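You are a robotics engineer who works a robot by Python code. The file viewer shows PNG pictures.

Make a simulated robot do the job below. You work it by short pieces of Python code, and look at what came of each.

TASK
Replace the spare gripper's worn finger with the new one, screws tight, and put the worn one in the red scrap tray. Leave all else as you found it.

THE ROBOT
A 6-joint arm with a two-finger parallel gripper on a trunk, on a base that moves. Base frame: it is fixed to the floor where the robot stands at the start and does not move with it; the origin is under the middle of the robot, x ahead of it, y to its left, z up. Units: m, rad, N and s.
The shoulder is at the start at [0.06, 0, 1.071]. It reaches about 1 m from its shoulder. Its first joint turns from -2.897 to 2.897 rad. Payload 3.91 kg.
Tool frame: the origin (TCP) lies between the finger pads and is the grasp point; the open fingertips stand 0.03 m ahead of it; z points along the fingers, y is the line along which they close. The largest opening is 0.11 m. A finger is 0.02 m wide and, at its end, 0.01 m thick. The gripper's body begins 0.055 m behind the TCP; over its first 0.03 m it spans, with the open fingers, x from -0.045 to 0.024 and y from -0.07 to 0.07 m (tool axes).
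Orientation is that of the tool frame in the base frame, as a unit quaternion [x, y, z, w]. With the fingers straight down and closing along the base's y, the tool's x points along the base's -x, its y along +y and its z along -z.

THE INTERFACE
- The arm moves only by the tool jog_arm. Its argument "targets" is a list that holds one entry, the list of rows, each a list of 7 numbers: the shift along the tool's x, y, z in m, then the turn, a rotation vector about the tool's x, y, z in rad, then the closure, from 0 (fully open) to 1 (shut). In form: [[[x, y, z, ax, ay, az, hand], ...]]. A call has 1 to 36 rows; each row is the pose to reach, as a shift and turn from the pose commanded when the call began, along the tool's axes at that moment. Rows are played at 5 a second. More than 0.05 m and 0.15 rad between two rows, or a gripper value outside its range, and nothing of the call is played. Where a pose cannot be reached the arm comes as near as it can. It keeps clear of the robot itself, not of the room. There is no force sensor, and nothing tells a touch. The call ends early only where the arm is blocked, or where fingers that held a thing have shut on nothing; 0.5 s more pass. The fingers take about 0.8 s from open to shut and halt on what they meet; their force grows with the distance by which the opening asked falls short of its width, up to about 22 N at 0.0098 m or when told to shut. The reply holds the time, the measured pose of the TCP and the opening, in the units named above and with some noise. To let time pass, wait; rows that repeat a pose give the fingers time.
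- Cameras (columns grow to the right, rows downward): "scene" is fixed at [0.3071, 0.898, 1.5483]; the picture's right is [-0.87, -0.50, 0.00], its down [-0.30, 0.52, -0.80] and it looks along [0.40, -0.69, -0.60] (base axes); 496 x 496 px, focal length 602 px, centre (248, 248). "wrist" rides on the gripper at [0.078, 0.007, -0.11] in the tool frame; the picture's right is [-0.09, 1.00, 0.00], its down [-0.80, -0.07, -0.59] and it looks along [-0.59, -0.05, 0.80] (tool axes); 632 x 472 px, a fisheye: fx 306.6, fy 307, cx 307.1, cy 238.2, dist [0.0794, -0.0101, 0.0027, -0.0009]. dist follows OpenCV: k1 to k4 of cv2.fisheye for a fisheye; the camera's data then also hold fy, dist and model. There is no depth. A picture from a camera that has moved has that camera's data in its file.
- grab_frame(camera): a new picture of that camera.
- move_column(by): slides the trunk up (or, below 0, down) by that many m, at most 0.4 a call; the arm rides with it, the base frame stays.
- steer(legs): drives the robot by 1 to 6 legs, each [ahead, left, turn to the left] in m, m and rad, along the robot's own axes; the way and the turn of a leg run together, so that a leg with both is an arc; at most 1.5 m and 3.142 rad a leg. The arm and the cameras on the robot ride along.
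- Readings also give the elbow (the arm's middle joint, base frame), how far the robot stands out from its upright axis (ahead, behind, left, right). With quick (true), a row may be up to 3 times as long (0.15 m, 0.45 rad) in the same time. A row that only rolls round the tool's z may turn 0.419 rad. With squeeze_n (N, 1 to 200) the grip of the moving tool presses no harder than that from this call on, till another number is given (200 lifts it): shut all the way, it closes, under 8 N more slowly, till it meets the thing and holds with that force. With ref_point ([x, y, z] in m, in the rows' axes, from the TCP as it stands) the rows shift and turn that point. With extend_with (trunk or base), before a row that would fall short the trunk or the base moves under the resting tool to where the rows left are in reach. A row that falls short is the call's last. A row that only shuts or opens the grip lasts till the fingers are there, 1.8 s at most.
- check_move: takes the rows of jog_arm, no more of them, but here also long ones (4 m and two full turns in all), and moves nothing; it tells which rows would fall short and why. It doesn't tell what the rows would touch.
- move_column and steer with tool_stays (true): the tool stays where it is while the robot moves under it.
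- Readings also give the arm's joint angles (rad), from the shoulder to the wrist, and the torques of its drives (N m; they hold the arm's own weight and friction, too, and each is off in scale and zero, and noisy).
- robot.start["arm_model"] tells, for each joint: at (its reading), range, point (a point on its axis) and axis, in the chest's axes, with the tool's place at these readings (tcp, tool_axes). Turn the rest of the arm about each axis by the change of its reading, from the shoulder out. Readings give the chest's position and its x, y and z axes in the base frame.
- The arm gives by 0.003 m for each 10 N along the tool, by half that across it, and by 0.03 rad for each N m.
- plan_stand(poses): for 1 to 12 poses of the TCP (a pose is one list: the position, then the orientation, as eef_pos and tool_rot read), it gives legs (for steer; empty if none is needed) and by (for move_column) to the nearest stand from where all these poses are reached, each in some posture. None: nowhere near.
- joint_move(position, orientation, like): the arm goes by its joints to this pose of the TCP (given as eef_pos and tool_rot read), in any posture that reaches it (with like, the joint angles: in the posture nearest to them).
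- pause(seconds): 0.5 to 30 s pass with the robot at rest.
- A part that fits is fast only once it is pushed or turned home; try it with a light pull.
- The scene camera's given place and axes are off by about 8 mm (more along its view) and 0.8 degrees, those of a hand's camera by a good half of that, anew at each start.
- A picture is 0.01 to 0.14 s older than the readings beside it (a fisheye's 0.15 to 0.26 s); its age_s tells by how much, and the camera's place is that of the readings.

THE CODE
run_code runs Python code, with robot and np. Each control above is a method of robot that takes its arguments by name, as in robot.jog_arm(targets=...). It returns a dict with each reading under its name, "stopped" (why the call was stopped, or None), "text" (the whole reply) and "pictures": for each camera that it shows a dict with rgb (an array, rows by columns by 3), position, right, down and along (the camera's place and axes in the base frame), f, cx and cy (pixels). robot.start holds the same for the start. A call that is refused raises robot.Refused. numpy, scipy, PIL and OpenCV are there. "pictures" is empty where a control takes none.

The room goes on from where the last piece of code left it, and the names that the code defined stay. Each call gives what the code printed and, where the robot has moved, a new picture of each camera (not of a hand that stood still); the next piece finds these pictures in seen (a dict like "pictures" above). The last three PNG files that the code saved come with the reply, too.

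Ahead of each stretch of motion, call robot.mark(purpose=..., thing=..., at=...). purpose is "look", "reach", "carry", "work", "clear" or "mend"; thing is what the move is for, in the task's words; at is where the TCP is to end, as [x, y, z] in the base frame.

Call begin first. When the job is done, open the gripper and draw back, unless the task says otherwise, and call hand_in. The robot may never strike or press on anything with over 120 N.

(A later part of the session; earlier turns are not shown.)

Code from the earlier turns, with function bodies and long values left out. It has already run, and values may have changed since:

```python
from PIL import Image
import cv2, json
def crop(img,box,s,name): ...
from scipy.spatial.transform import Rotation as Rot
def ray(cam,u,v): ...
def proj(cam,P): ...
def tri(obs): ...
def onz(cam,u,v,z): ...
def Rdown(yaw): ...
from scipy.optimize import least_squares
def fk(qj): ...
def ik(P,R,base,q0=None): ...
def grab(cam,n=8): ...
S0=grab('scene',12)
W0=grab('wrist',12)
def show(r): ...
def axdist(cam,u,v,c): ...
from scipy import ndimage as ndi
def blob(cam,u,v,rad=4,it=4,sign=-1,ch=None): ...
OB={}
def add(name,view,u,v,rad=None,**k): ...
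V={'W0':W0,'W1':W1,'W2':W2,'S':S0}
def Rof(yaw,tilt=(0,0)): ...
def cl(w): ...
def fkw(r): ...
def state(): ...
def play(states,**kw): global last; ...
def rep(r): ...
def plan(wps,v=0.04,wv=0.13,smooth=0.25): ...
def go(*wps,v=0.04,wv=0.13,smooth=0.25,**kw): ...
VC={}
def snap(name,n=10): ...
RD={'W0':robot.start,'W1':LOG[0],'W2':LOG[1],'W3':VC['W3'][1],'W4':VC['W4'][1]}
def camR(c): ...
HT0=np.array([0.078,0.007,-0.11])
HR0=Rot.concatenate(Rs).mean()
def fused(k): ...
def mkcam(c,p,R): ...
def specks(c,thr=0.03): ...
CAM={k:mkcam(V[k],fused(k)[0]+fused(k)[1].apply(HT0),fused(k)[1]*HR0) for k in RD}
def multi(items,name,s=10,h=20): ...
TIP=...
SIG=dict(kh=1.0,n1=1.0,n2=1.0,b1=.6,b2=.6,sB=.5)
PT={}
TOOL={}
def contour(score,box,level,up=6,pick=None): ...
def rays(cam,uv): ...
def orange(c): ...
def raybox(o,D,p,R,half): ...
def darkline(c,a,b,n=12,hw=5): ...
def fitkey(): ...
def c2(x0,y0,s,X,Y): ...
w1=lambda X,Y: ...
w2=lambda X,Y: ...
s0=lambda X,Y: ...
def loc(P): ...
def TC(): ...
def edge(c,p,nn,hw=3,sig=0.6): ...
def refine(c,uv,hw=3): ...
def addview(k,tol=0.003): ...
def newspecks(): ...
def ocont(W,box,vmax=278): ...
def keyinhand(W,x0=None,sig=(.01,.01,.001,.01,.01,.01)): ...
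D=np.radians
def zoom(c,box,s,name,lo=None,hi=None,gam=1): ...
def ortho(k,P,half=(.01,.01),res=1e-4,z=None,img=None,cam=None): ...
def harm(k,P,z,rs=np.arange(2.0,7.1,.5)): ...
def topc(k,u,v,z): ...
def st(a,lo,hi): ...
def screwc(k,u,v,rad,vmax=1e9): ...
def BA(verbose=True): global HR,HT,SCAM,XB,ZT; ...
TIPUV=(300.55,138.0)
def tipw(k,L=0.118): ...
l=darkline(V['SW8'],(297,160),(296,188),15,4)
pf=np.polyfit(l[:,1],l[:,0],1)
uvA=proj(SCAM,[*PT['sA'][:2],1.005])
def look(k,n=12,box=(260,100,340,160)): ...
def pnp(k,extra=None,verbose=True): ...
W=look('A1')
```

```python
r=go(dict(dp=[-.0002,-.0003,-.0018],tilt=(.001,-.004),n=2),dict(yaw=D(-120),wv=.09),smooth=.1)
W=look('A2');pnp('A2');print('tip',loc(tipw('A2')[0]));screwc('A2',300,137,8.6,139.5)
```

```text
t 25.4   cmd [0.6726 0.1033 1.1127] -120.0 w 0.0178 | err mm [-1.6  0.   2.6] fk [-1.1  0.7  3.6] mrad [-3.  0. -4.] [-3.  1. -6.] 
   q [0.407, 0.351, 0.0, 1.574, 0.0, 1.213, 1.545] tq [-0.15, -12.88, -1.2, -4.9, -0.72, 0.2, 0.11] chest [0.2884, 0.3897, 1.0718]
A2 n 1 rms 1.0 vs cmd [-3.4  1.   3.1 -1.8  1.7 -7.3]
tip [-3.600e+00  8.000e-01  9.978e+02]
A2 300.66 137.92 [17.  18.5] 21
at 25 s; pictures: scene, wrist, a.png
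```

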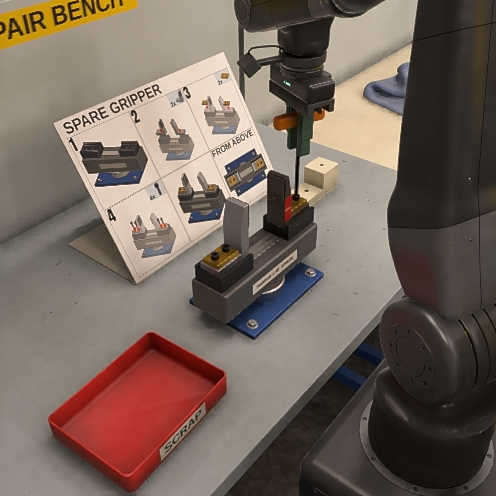

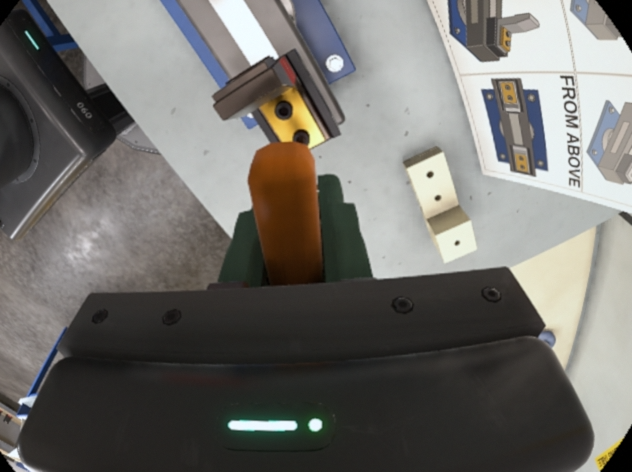

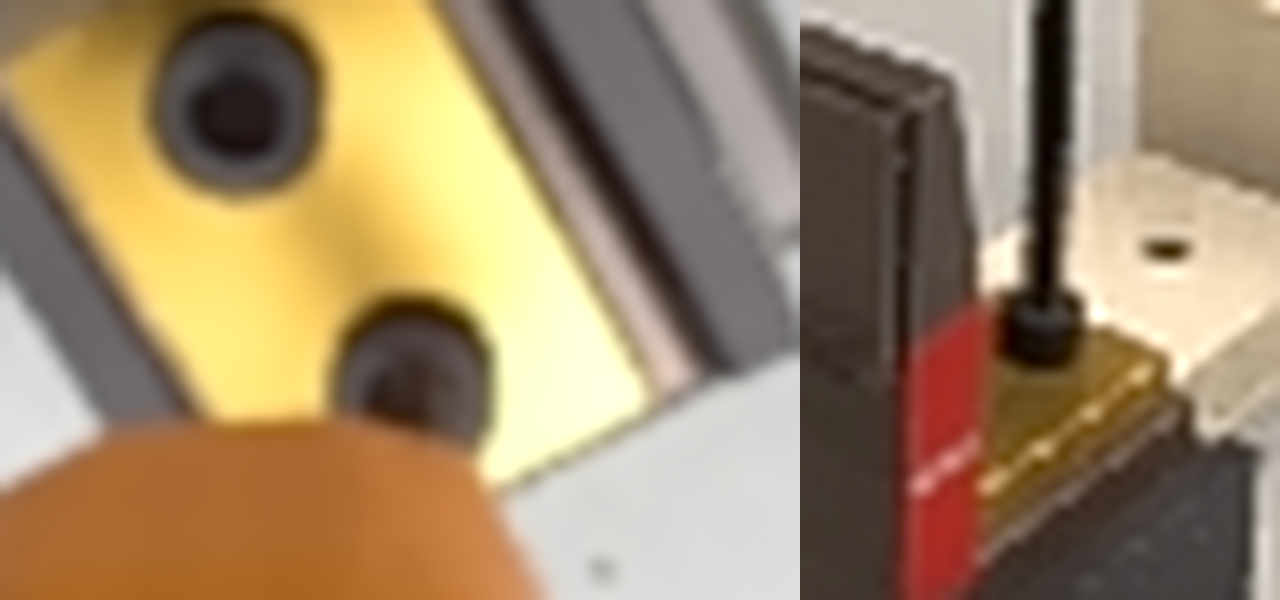

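```python
r=go(dict(yaw=D(120)),wv=.3,smooth=.2)
W=look('A3');pnp('A3');print('tip',loc(tipw('A3')[0]));screwc('A3',300,137,8.6,139.5)
Image.fromarray(np.hstack([zoom(V[k],(284,180,310,212),16,None,0,230,.8) for k in ('SA1','SA2','SA3')])).save('b.png')
```

```text
t 28.8   cmd [0.6726 0.1033 1.1127] 120.0 w 0.0178 | err mm [-0.8  0.4  3.4] fk [-1.   1.   2.4] mrad [-1. -0. -4.] [-1.  0. -4.] 
   q [0.407, 0.351, 0.0, 1.573, 0.002, 1.215, -2.646] tq [-1.7, -12.19, -1.11, -4.5, -0.41, 0.02, 0.01] chest [0.2884, 0.3897, 1.0703]
A3 n 1 rms 1.4 vs cmd [-3.   3.2  3.9 -0.1  1.4 -7.6]
tip [ -2.7   3.4 998.6]
A3 300.96 137.94 [16.7 18.9] 19
at 29 s; pictures: scene, wrist, a.png, b.png
```

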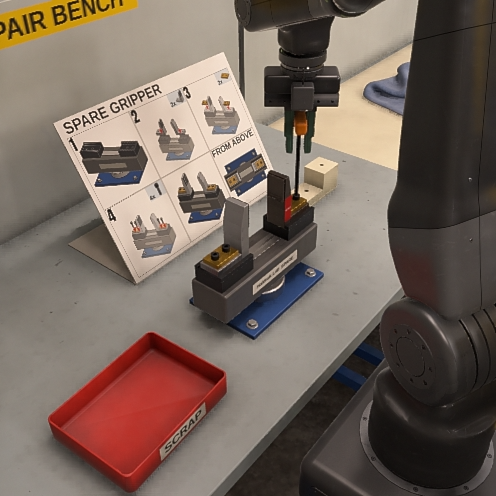

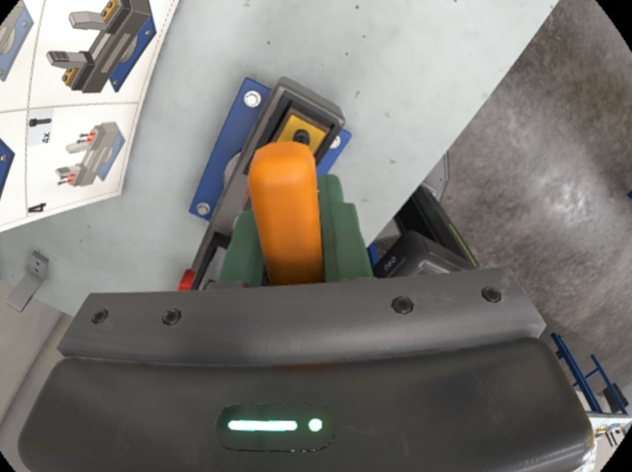

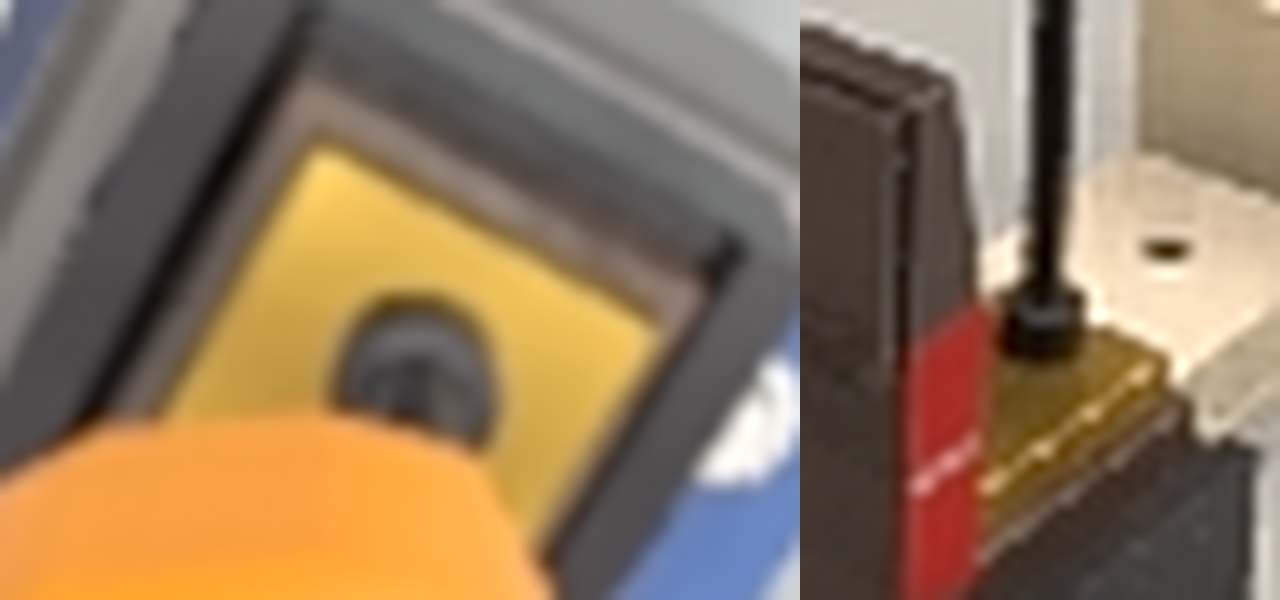

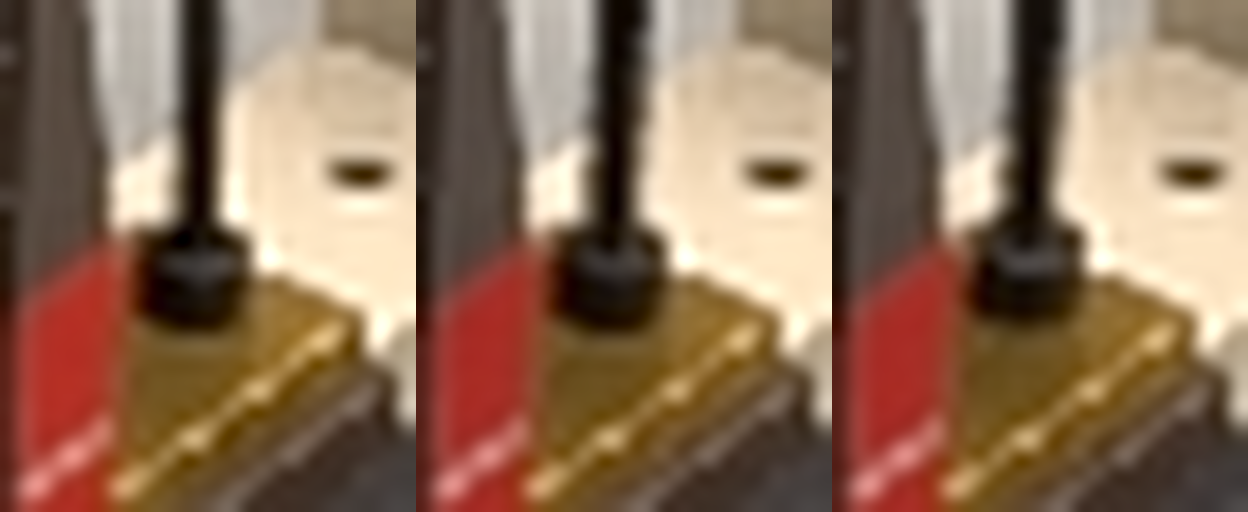

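```python
def rollrows(s,yaw,step=.38):
    d=yaw-s[3];n=max(int(np.ceil(abs(d)/step+2)),3);v=np.minimum(np.minimum(np.arange(1,n+1),np.arange(n,0,-1))/3,1);c=np.cumsum(v)/v.sum();o=np.tile(s,(n,1));o[:,3]=s[3]+c*d;return list(o)
def restroke(zseat,yaw_in,relax,lift=.0075):
    s=state();s[3]+=relax;rows=[];a=s.copy();a[2]+=.003;rows.append(a);s[2]=zseat+lift;rows.append(s.copy())
    rows+=rollrows(s,yaw_in);s=rows[-1].copy()
    for dz in (.005,.0025,0): s=s.copy();s[2]=zseat+dz;rows.append(s)
    return play(rows)
def stroke(yaw,step=.33): return play(rollrows(state(),yaw,step))
def riseA(S):
    a=S['f32'][...,0];o=[]
    for u in (294,295,296):
        p,g=edge(S,(u,199),np.array([0,1.]),3);o.append(p[1])
    return np.mean(o).round(2)
print([riseA(V[k]) for k in ('SW8','SA1','SA2','SA3')])
r=restroke(1.1142,D(-183),D(-3))
```

```text
[np.float64(200.34), np.float64(200.35), np.float64(200.36), np.float64(197.66)]
t 33.2   cmd [0.6726 0.1033 1.1142] -183.0 w 0.0178 | err mm [-0.9  0.   1.9] fk [-1.3  0.1  1.2] mrad [3. 4. 6.] [3. 5. 5.] 
   q [0.41, 0.353, 0.0, 1.569, 0.003, 1.222, 2.63] tq [-0.39, -12.23, -1.3, -5.36, -0.78, 0.09, 0.02] chest [0.2887, 0.3896, 1.0704]
at 33 s; pictures: scene, wrist
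```

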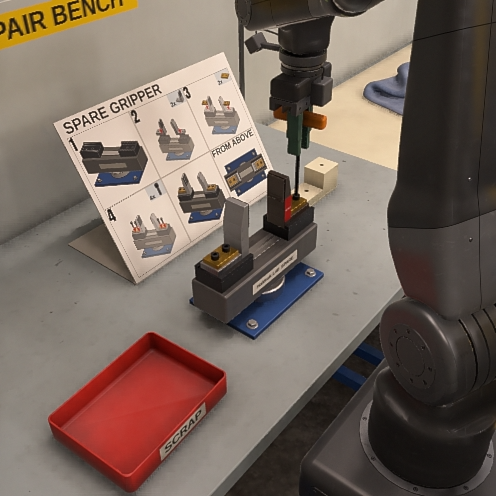

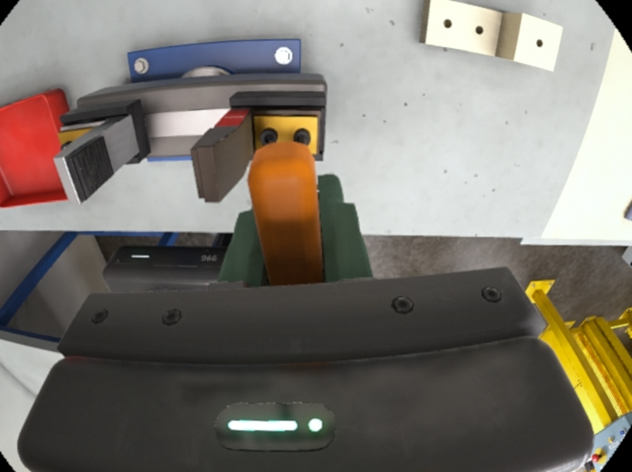

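```python
r=stroke(D(120))
def riseA(S):
    g=S['f32'][...,0];o=[]
    for u in (294,295,296):
        col=g[:,u];hi=np.median(g[202:204,u]);v=202
        while col[v]>(hi+15)/2: v-=1
        o.append(v+((hi+15)/2-col[v])/(col[v+1]-col[v]))
    return float(np.mean(o))
kz=(proj(SCAM,PT['sA'])-proj(SCAM,PT['sA']+[0,0,.001]))[1];print(kz)
V['SA4']=grab('scene',6)
print([round((riseA(S0)-riseA(V[k]))/kz,2) for k in ('SW8','SA1','SA2','SA3','SA4')])
Image.fromarray(np.hstack([zoom(V[k],(284,180,310,212),16,None,0,230,.8) for k in ('SA1','SA3','SA4')])).save('b.png')
```

```text
t 37.4   cmd [0.6726 0.1033 1.1142] 120.0 w 0.0178 | err mm [-2.   0.8  3.1] fk [-0.6  0.6  2.1] mrad [ 1.  3. -0.] [-1.  2.  0.] 
   q [0.408, 0.351, 0.0, 1.569, 0.002, 1.22, -2.651] tq [-0.04, -12.06, -1.01, -4.56, -0.64, 0.14, 0.02] chest [0.2886, 0.3898, 1.0703]
0.4999261596675524
[np.float64(-0.13), np.float64(-0.17), np.float64(-0.21), np.float64(0.61), np.float64(1.02)]
at 37 s; pictures: scene, wrist, b.png
```

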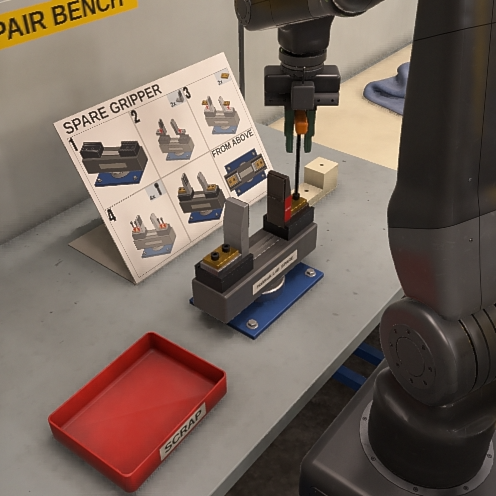

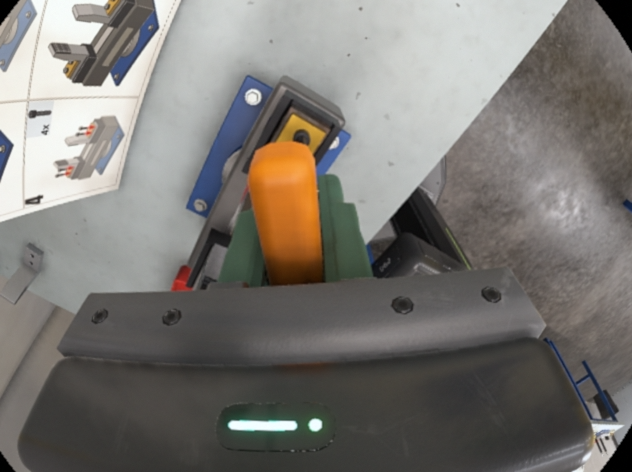

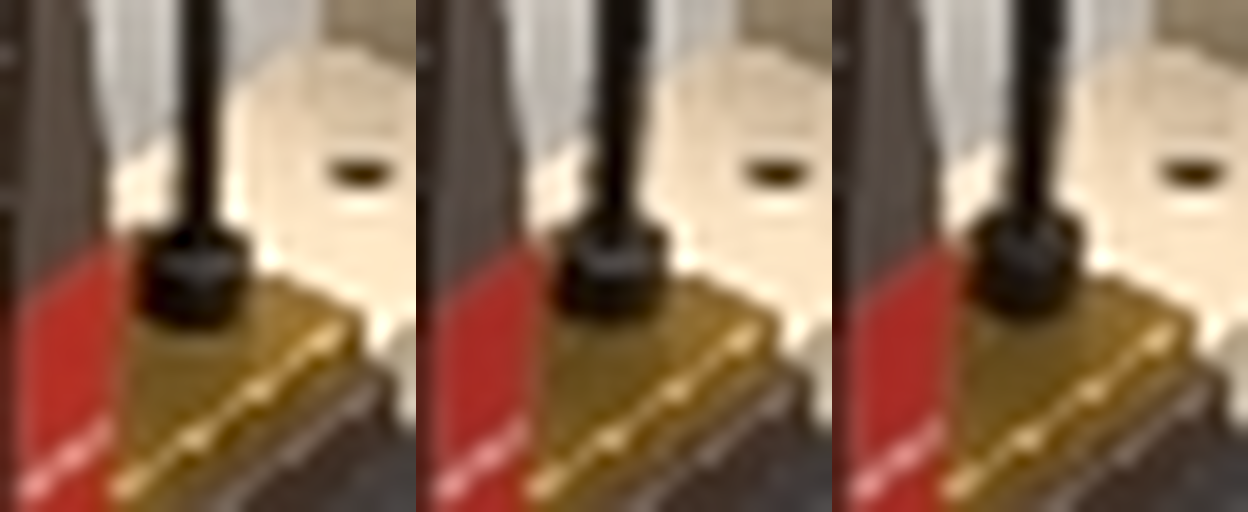

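```python
def shift(A,B,box):
    x0,y0,x1,y1=box;a=ndi.gaussian_filter(A['f32'],(1,1,0));b=ndi.gaussian_filter(B['f32'],(1,1,0));yy,xx=np.mgrid[y0:y1,x0:x1];bs=[ndi.spline_filter(b[...,i]) for i in range(3)]
    def f(x): return np.concatenate([(ndi.map_coordinates(bs[i],[yy+x[1],xx+x[0]],order=3,prefilter=False)*(1+x[2])-a[y0:y1,x0:x1,i]).ravel() for i in range(3)])
    return least_squares(f,[0,0,0],loss='soft_l1',f_scale=5).x.round(3)
print(shift(V['SA3'],V['SA4'],(280,105,320,156)),shift(V['SA3'],V['SA4'],(260,60,345,112)),(proj(SCAM,[.673,.103,1.12])-proj(SCAM,[.673,.103,1.121])))
for k in ('SA2','SA3','SA4'): print(k,shift(V['SA1'],V[k],(293,191,301,202)))
```

```text
[ 0.114 -0.666  0.002] [ 0.105 -0.878  0.001] [-0.02612334  0.58087534]
SA2 [0.003 0.052 0.057]
SA3 [ 0.011 -0.212  0.064]
SA4 [ 0.034 -0.687  0.096]
at 37 s; pictures: none, as the robot has not moved
```

```python
r=restroke(1.1153,D(-183),D(-3));r=stroke(D(120))
V['SA5']=grab('scene',6)
print(shift(V['SA4'],V['SA5'],(280,105,320,156)),shift(V['SA4'],V['SA5'],(260,60,345,112)),shift(V['SA1'],V['SA5'],(293,191,301,202)))
Image.fromarray(np.hstack([zoom(V[k],(284,180,310,212),16,None,0,230,.8) for k in ('SA1','SA4','SA5')])).save('b.png')
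```

```text
t 41.8   cmd [0.6726 0.1033 1.1153] -183.0 w 0.0178 | err mm [-2.4  0.9  2. ] fk [-1.3  0.8  1.4] mrad [-1. -2.  0.] [-2. -2.  3.] 
   q [0.408, 0.347, 0.0, 1.573, 0.002, 1.216, 2.634] tq [-0.2, -12.5, -1.28, -5.05, -0.94, 0.09, 0.03] chest [0.2887, 0.3896, 1.0704]
t 46.0   cmd [0.6726 0.1033 1.1153] 120.0 w 0.0178 | err mm [ 0.  -0.2  2.7] fk [-1.5  0.7  2.1] mrad [-4.  3.  4.] [-3.  1.  5.] 
   q [0.408, 0.347, 0.0, 1.571, 0.0, 1.22, -2.655] tq [-0.83, -12.68, -1.21, -5.13, -0.93, 0.22, 0.05] chest [0.2887, 0.3897, 1.0703]
[ 0.176 -0.385 -0.001] [ 0.319 -0.492 -0.002] [ 0.021 -0.967  0.091]
at 46 s; pictures: scene, wrist, b.png
```

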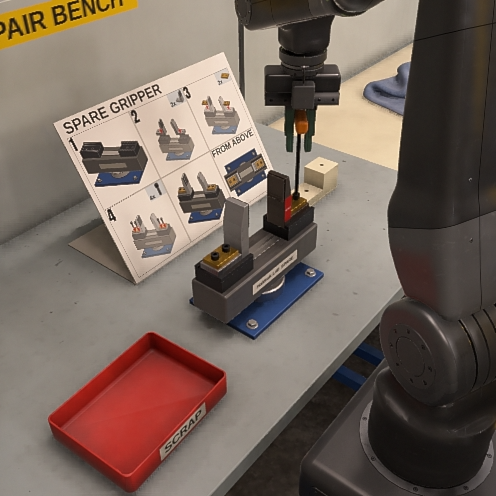

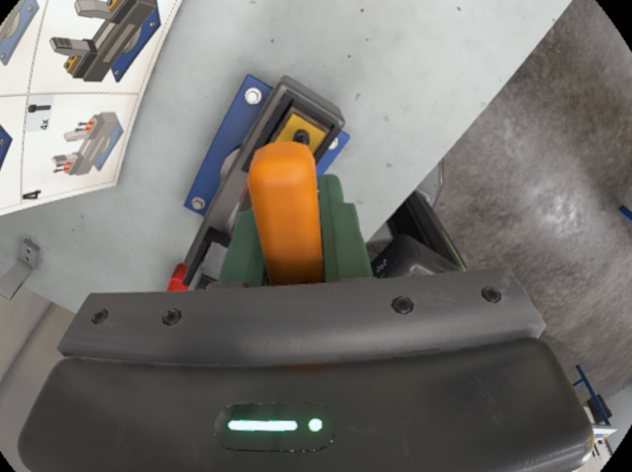

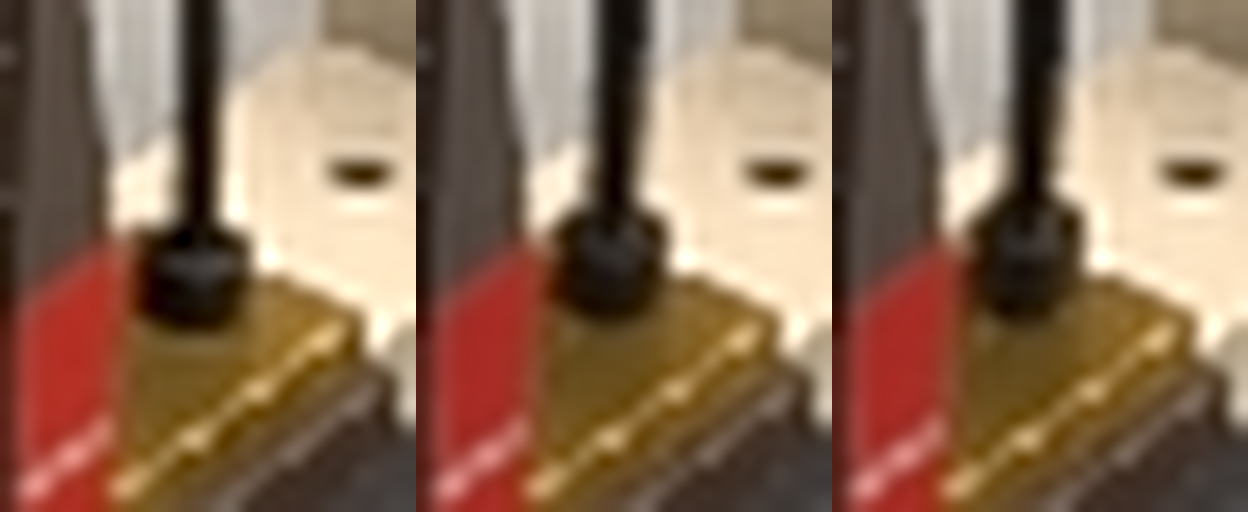

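```python
np.set_printoptions(linewidth=200,suppress=True)
for k in ('SA1','SA3','SA4','SA5'):
    print(k);print(V[k]['f32'][189:203,291:302,1].round().astype(int))
```

```text
SA1
[[154 148 193 176  52   0  61 200 199 194 188]
 [178 212 219 173  50   0  63 206 200 194 189]
 [208 218 217 146  38   0  72 228 204 198 196]
 [192 220 224 154  41   0  74 232 210 202 199]
 [193 191 192 127  32   2  72 224 220 210 203]
 [118  80  58  33   0   8  17  80 149 216 207]
 [ 68  46  12   6   4  16  14  20  80 230 213]
 [ 58  27   6  22  34  38  47  42  78 223 222]
 [ 44  22   1   2  12  28  24  16  44 102 101]
 [ 42  20   0   2   6  12  12  16  52  85  81]
 [ 44  26   4   2   2   8  10  20  60  89  85]
 [ 43  58  42  24  14  16  20  42  60  85  84]
 [ 45  58  60  60  62  67  67  67  70  83  79]
 [ 50  56  56  56  58  60  62  62  67  80  84]]
SA3
[[158 152 195 150  46   0  41 144 200 190 184]
 [176 206 220 112  26   0  46 156 199 191 184]
 [198 210 218 110  24   0  58 182 205 196 190]
 [184 212 224 122  29   0  60 188 210 202 196]
 [183 188 156  56   8   4  40 128 202 215 202]
 [123  88  48  23  12   8  26  38  88 222 204]
 [ 71  62  28  32  22  20  36  28  66 212 212]
 [ 40  44   8  22  45  48  47  38  74 224 222]
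 [ 36  26   2   8  12  14  16  19  39  96  92]
 [ 36  17   2   8   6   7  12  20  45  80  72]
 [ 42  31  10   8   5   6  12  23  55  79  78]
 [ 42  46  45  38  29  30  40  48  74  78  79]
 [ 45  48  59  50  52  56  60  59  64  76  72]
 [ 48  48  48  50  53  54  56  57  58  71  74]]
SA4
[[156 151 195 148  42   0  42 144 198 191 183]
 [175 206 219 133  34   0  46 156 198 191 184]
 [199 212 220 112  24   0  59 179 204 197 190]
 [186 218 185 100  25   0  50 168 216 206 195]
 [187 180  74  28  13   7  26  58 131 210 203]
 [129  79  14  16  15  14  39  17  66 204 204]
 [ 74  60  16  18  25  27  30  29  68 212 211]
 [ 43  35   9   8  17  24  24  13  76 223 222]
 [ 39  22   7   8   8  11  14  15  44  92  90]
 [ 34  18   8   6   8  10  12  20  52  73  68]
 [ 41  42  31  12   7  10  14  33  56  75  75]
 [ 42  44  57  47  33  34  44  54  64  73  70]
 [ 43  46  57  49  50  51  53  55  61  71  69]
 [ 47  48  48  50  50  52  53  55  59  66  70]]
SA5
[[156 150 195 148  42   0  41 143 202 192 186]
 [177 207 221 149  41   0  42 147 202 193 186]
 [203 218 224 123  30   0  59 185 212 202 192]
 [192 222 156  52   8   2  27 106 175 212 198]
 [190 146  55  14  11  11  36  31  82 220 207]
 [129  73  14  16  16  17  41  19  66 211 207]
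 [ 73  59  16  16  26  30  37  29  73 215 210]
 [ 43  28   9  12  11  12  18  24  81 221 222]
 [ 34  19  12  12   9  11  16  28  51  90  90]
 [ 35  24  14  10   8  12  17  31  53  72  68]
 [ 39  29  32  11   8  13  21  55  63  74  74]
 [ 41  43  58  44  31  34  41  52  62  71  71]
 [ 43  45  56  44  47  49  50  52  61  70  69]
 [ 46  46  46  45  49  49  50  52  58  66  70]]
at 46 s; pictures: none, as the robot has not moved
```

```python
def topA(S):
    g=S['f32'][...,1];o=[]
    for u,lo in ((293,15),(294,14),(298,20),(299,68)):
        col=g[:,u];ref=V['SA3']['f32'][:,u,1].copy();ref[191:]=ref[191];ref*=g[186:192,302:305].mean()/V['SA3']['f32'][186:192,302:305,1].mean()
        d=np.clip((ref[189:195]-col[189:195])/(ref[189:195]-lo),0,1);d[d<.08]=0;o.append(194.5-d.sum())
    return np.round(o,2),round(float(np.mean(o)),2)
r=restroke(1.1163,D(-183),D(-3));r=stroke(D(120))
V['SA6']=grab('scene',6);V['A6']=grab('wrist',8)
print(shift(V['SA5'],V['SA6'],(280,105,320,156)),shift(V['SA5'],V['SA6'],(260,60,345,112)))
for k in ('SA3','SA4','SA5','SA6'): print(k,topA(V[k]))
Image.fromarray(np.hstack([zoom(V[k],(284,180,310,212),16,None,0,230,.8) for k in ('SA4','SA5','SA6')])).save('b.png')
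```

```text
t 50.5   cmd [0.6726 0.1033 1.1163] -183.0 w 0.0178 | err mm [ 0.1 -0.5  1.7] fk [-0.4  0.4  1.5] mrad [1. 4. 2.] [-1.  1.  3.] 
   q [0.408, 0.349, 0.0, 1.567, 0.002, 1.223, 2.634] tq [-0.67, -12.38, -1.05, -5.06, -0.91, 0.14, 0.08] chest [0.2888, 0.3896, 1.0704]
t 54.7   cmd [0.6726 0.1033 1.1163] 120.0 w 0.0178 | err mm [-0.4  1.2  2.1] fk [-0.8  0.7  2.4] mrad [-1. -0. -0.] [-3.  2.  2.] 
   q [0.407, 0.347, 0.0, 1.567, 0.0, 1.225, -2.651] tq [-0.02, -12.69, -1.35, -4.82, -0.7, 0.26, 0.05] chest [0.2887, 0.3897, 1.0703]
[-0.104 -0.564 -0.003] [-0.232 -0.64  -0.002]
SA3 (array([193.35, 193.02, 193.28, 193.65], dtype=float32), 193.33)
SA4 (array([192.63, 192.57, 192.65, 192.96], dtype=float32), 192.7)
SA5 (array([192.38, 191.91, 192.09, 192.38], dtype=float32), 192.19)
SA6 (array([191.74, 191.96, 191.68, 191.99], dtype=float32), 191.84)
at 55 s; pictures: scene, wrist, b.png
```

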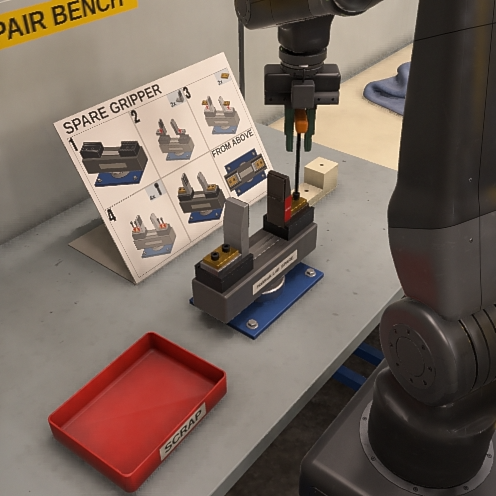

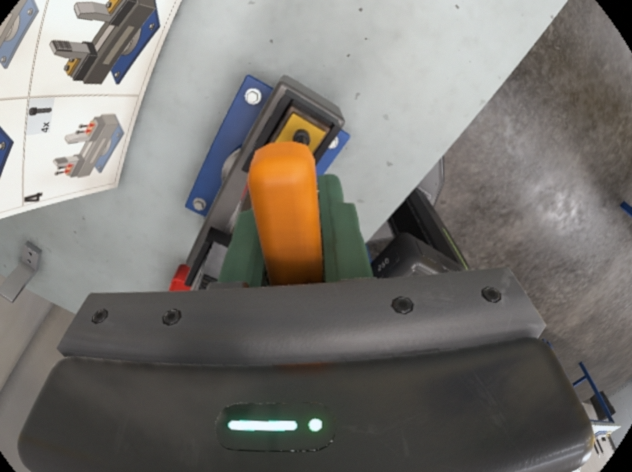

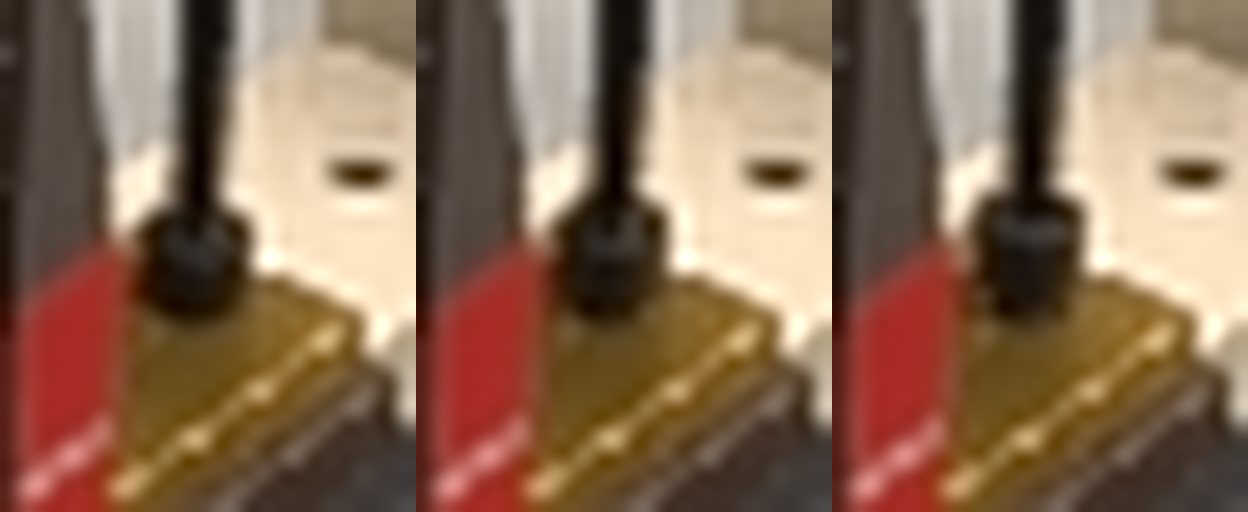

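```python
r=restroke(1.1173,D(-183),D(-3));r=stroke(D(120))
V['SA7']=grab('scene',6);V['A7']=grab('wrist',8)
print(shift(V['SA6'],V['SA7'],(280,105,320,156)),shift(V['SA6'],V['SA7'],(260,60,345,112)))
for k in ('SA5','SA6','SA7'): print(k,topA(V[k]))
Image.fromarray(np.hstack([zoom(V[k],(284,180,310,212),16,None,0,230,.8) for k in ('SA5','SA6','SA7')])).save('b.png')
```

```text
t 59.0   cmd [0.6726 0.1033 1.1173] -183.0 w 0.0178 | err mm [-0.1  0.9  1.1] fk [-0.7  0.4  1.5] mrad [1. 6. 4.] [-0.  5.  5.] 
   q [0.407, 0.349, 0.0, 1.564, 0.0, 1.23, 2.634] tq [-0.36, -12.28, -1.23, -4.79, -0.64, 0.14, 0.05] chest [0.2887, 0.3895, 1.0704]
t 63.3   cmd [0.6726 0.1033 1.1173] 120.0 w 0.0178 | err mm [-1.2 -0.1  1.3] fk [-1.2  0.8  2.2] mrad [-0.  1.  3.] [-1.  1.  4.] 
   q [0.408, 0.346, 0.0, 1.566, 0.002, 1.227, -2.655] tq [-1.0, -11.94, -1.2, -4.14, -0.74, 0.19, 0.0] chest [0.2885, 0.3897, 1.0704]
[ 0.088 -0.402 -0.001] [ 0.338 -0.574  0.002]
SA5 (array([192.38, 191.91, 192.09, 192.38], dtype=float32), 192.19)
SA6 (array([191.74, 191.96, 191.68, 191.99], dtype=float32), 191.84)
SA7 (array([191.54, 190.84, 191.23, 191.8 ], dtype=float32), 191.35)
at 63 s; pictures: scene, wrist, b.png
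```

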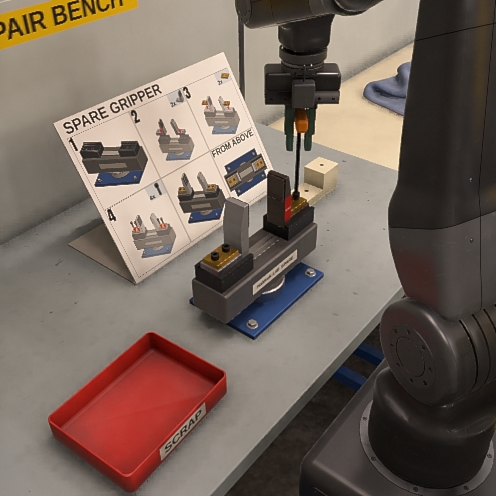

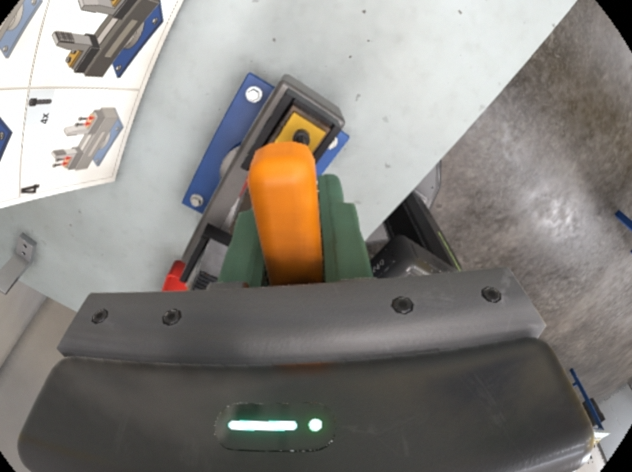

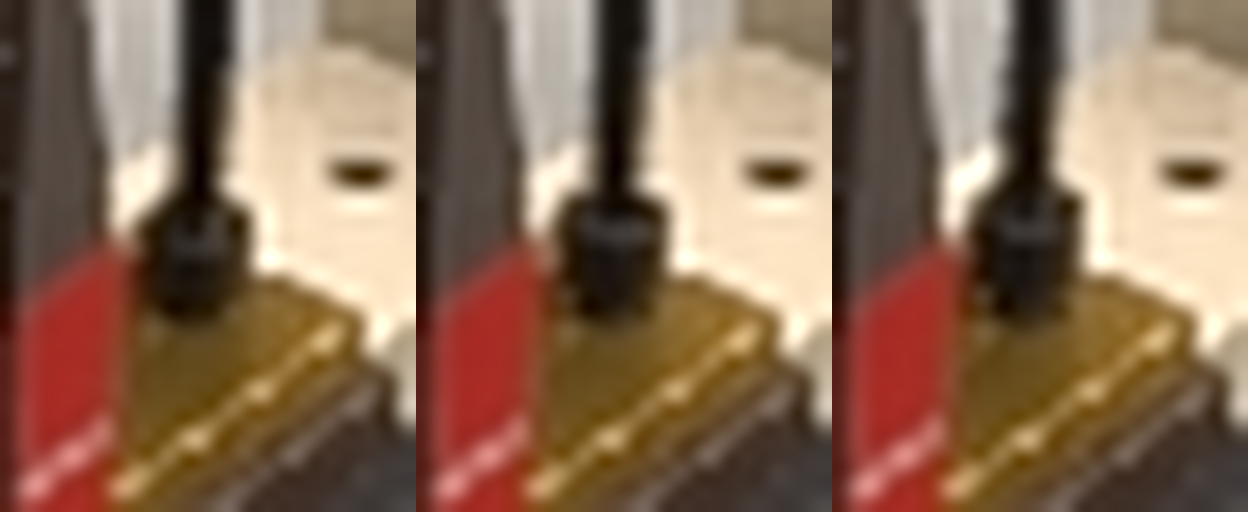

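```python
r=restroke(1.1183,D(-183),D(-3));r=stroke(D(120))
V['SA8']=grab('scene',6);V['A8']=grab('wrist',8)
print(shift(V['SA7'],V['SA8'],(280,105,320,156)),shift(V['SA7'],V['SA8'],(260,60,345,112)))
for k in ('SA6','SA7','SA8'): print(k,topA(V[k]))
Image.fromarray(np.hstack([zoom(V[k],(284,180,310,212),16,None,0,230,.8) for k in ('SA6','SA7','SA8')])).save('b.png')
```

```text
t 67.7   cmd [0.6726 0.1033 1.1183] -183.0 w 0.0178 | err mm [-0.9 -0.6  0.3] fk [-0.5  0.7  1.2] mrad [ 1. -0.  2.] [0. 1. 3.] 
   q [0.408, 0.347, 0.0, 1.564, 0.003, 1.229, 2.634] tq [-0.6, -13.32, -1.19, -5.23, -0.9, 0.16, 0.07] chest [0.2888, 0.3896, 1.0704]
t 71.9   cmd [0.6726 0.1033 1.1183] 120.0 w 0.0178 | err mm [-0.8  0.   0.3] fk [-1.   1.3  0.7] mrad [-1. -0.  4.] [1. 3. 5.] 
   q [0.407, 0.347, 0.0, 1.566, 0.002, 1.229, -2.655] tq [-0.77, -12.29, -0.81, -5.11, -0.95, 0.3, -0.01] chest [0.2887, 0.3897, 1.0704]
[-0.227 -0.035  0.001] [-0.391 -0.034  0.001]
SA6 (array([191.74, 191.96, 191.68, 191.99], dtype=float32), 191.84)
SA7 (array([191.54, 190.84, 191.23, 191.8 ], dtype=float32), 191.35)
SA8 (array([191.5 , 190.85, 191.26, 191.81], dtype=float32), 191.36)
at 72 s; pictures: scene, wrist, b.png
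```

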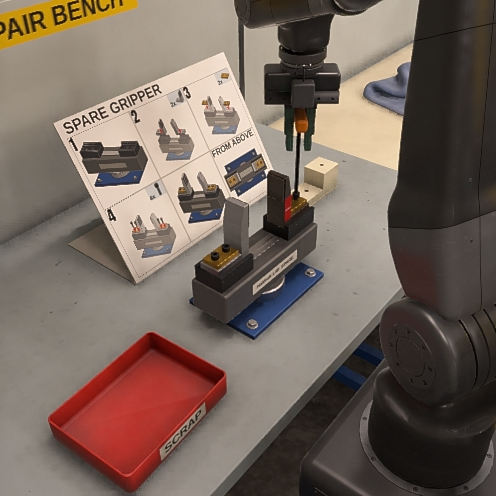

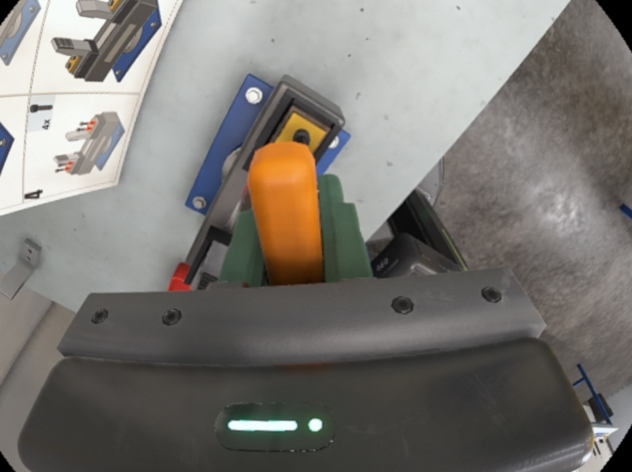

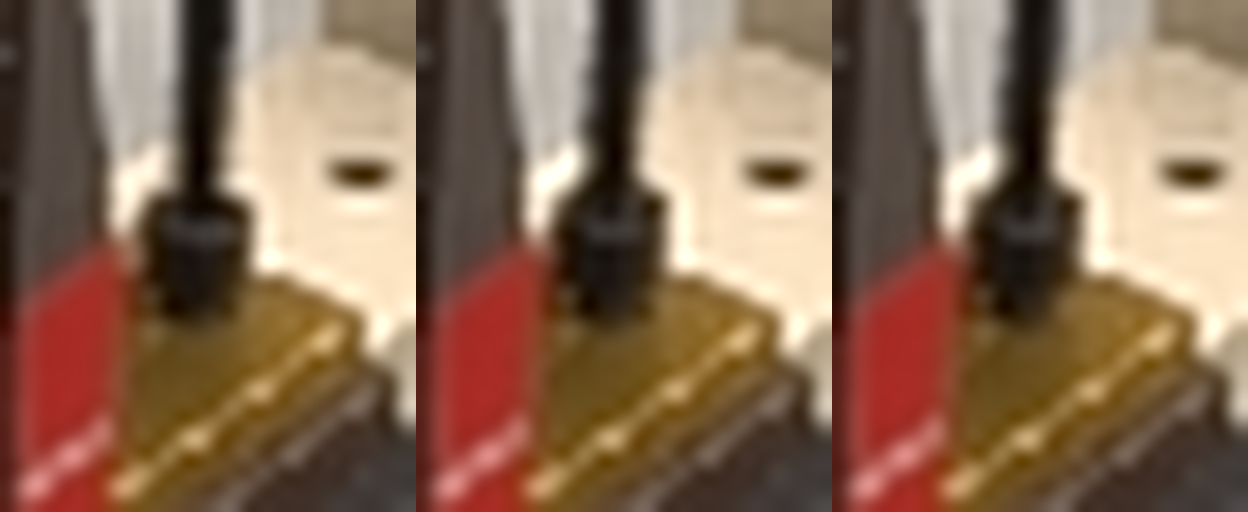

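```python
robot.mark(purpose='reach',thing='inner screw of the worn finger',at=[0.6767,0.1282,1.123])
r=go(dict(z=1.131,yaw=D(116)),v=.006,smooth=.1)
V['SA9']=grab('scene',6)
Image.fromarray(np.hstack([zoom(V[k],(284,176,310,212),16,None,0,230,.8) for k in ('SA8','SA9')])).save('b.png')
```

```text
t 72.7   cmd [0.6726 0.1033 1.131 ] 116.0 w 0.0178 | err mm [ 0.8 -0.5  0.7] fk [-0.3  0.9  0.3] mrad [1. 3. 4.] [1. 3. 3.] 
   q [0.407, 0.335, 0.0, 1.543, 0.002, 1.264, -2.583] tq [0.09, -13.41, -1.13, -6.34, -1.25, 0.29, 0.06] chest [0.2889, 0.3896, 1.0703]
at 73 s; pictures: scene, wrist, b.png
```

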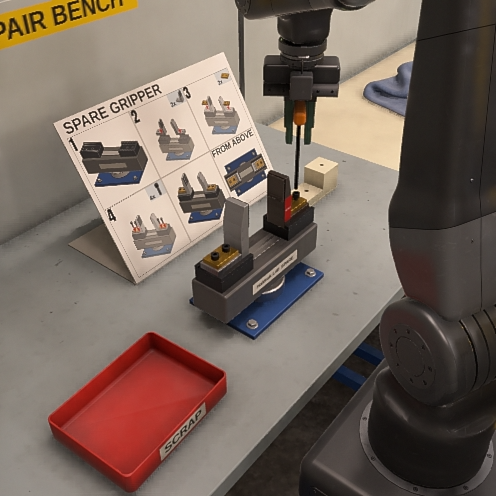

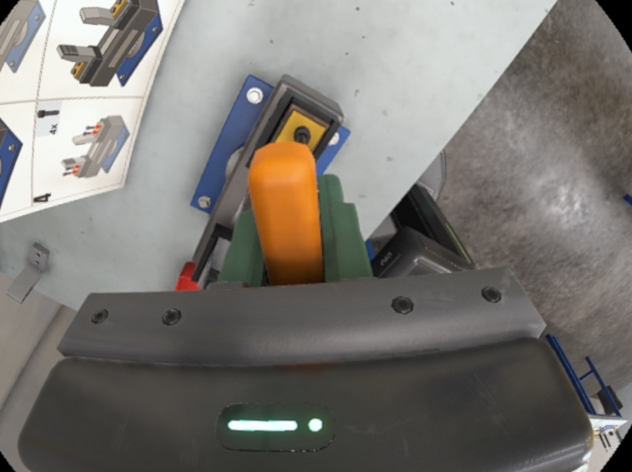

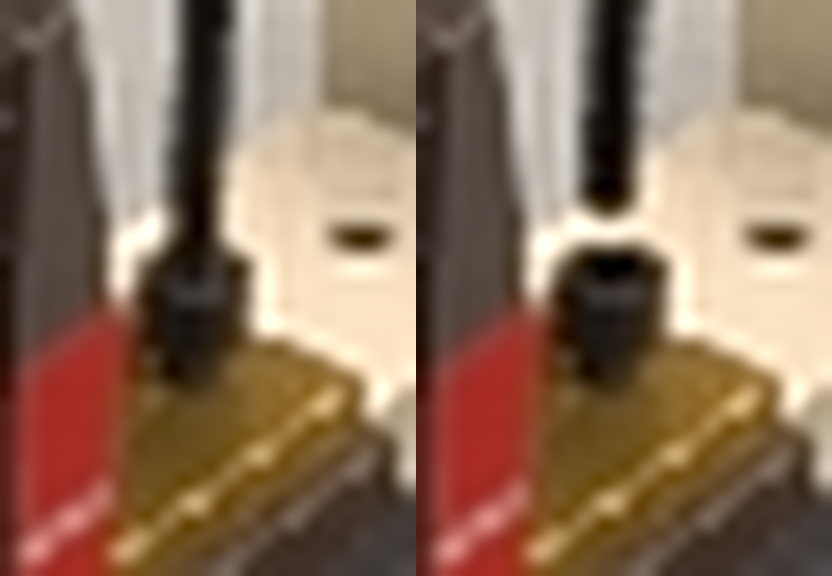

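```python
PA=np.array([0.6726,0.1033]);PB=np.array([0.6767,0.1281])
def hop(xy,z,yaw,zs):
    s0=state();rows=[];sg=np.sign(yaw-s0[3])
    for i,f in enumerate((.25,.7,1)):
        s=s0.copy();s[:3]+=f*(np.r_[xy,z]-s0[:3]);s[3]+=sg*.14*(i+1);rows.append(s)
    rows+=rollrows(rows[-1],yaw)
    for zz in zs: s=rows[-1].copy();s[2]=zz;rows.append(s)
    return play(rows)
r=hop(PB,1.128,D(-159),[1.124,1.1215,1.1205])
W=look('B0');pnp('B0');print('tip',loc(tipw('B0')[0]),loc(PT['sB']));screwc('B0',300,136,8.6,139.5)
```

```text
t 76.9   cmd [0.6767 0.1281 1.1205] -159.0 w 0.0178 | err mm [-0.8 -0.4  0.7] fk [-0.6  1.3  0.1] mrad [1. 4. 2.] [-0.  5.  2.] 
   q [0.349, 0.319, 0.0, 1.597, 0.0, 1.227, 2.276] tq [-0.41, -13.44, -1.15, -6.31, -1.2, 0.26, 0.01] chest [0.2889, 0.3896, 1.0703]
B0 n 20 rms 0.67 vs cmd [0.3 0.  2.  0.1 5.  0.6]
tip [   0.2   26.  1004.5] [  0.2  25.1 998.2]
B0 302.02 135.89 [16.8 18.4] 23
at 77 s; pictures: scene, wrist, a.png
```

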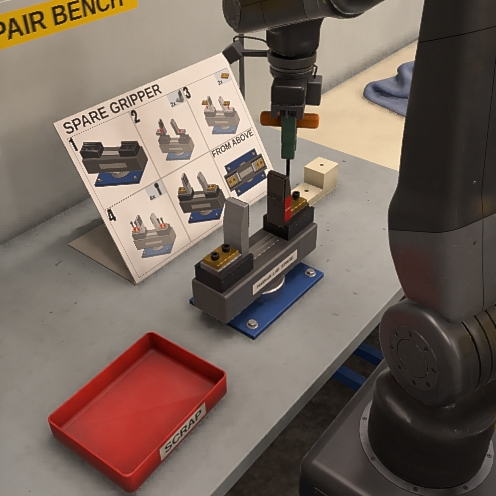

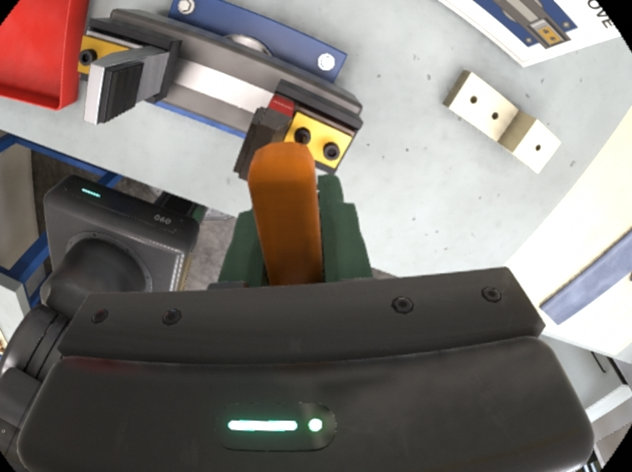

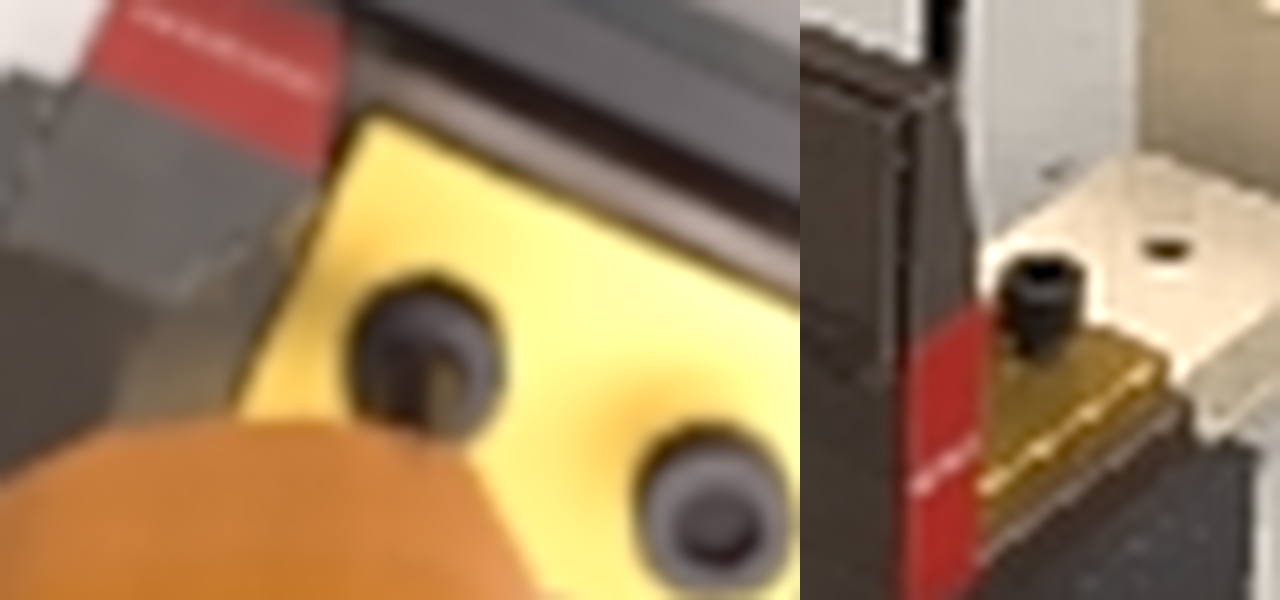

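```python
robot.mark(purpose='work',thing='inner screw of the worn finger',at=[0.6766,0.1275,1.113])
PB=np.array([0.6766,0.1275])
s=state();rows=[]
for z in (1.119,1.1165,1.1145,1.113): s=s.copy();s[:3]=[*PB,z];rows.append(s)
for i in range(4): s=s.copy();s[3]+=.09;rows.append(s)
r=play(rows)
W=look('B1');screwc('B1',300,137,8.6,139.5)
```

```text
t 78.9   cmd [0.6766 0.1275 1.113 ] -138.4 w 0.0178 | err mm [0.1 0.7 1.1] fk [-0.6  0.8  1.6] mrad [-2.  1. -1.] [-2.  2. -2.] 
   q [0.351, 0.326, 0.0, 1.607, 0.0, 1.206, 1.918] tq [-0.78, -12.44, -1.14, -5.13, -0.36, 0.11, 0.01] chest [0.2886, 0.3897, 1.0703]
B1 300.73 138.11 [17.  18.3] 19
at 79 s; pictures: scene, wrist, a.png
```

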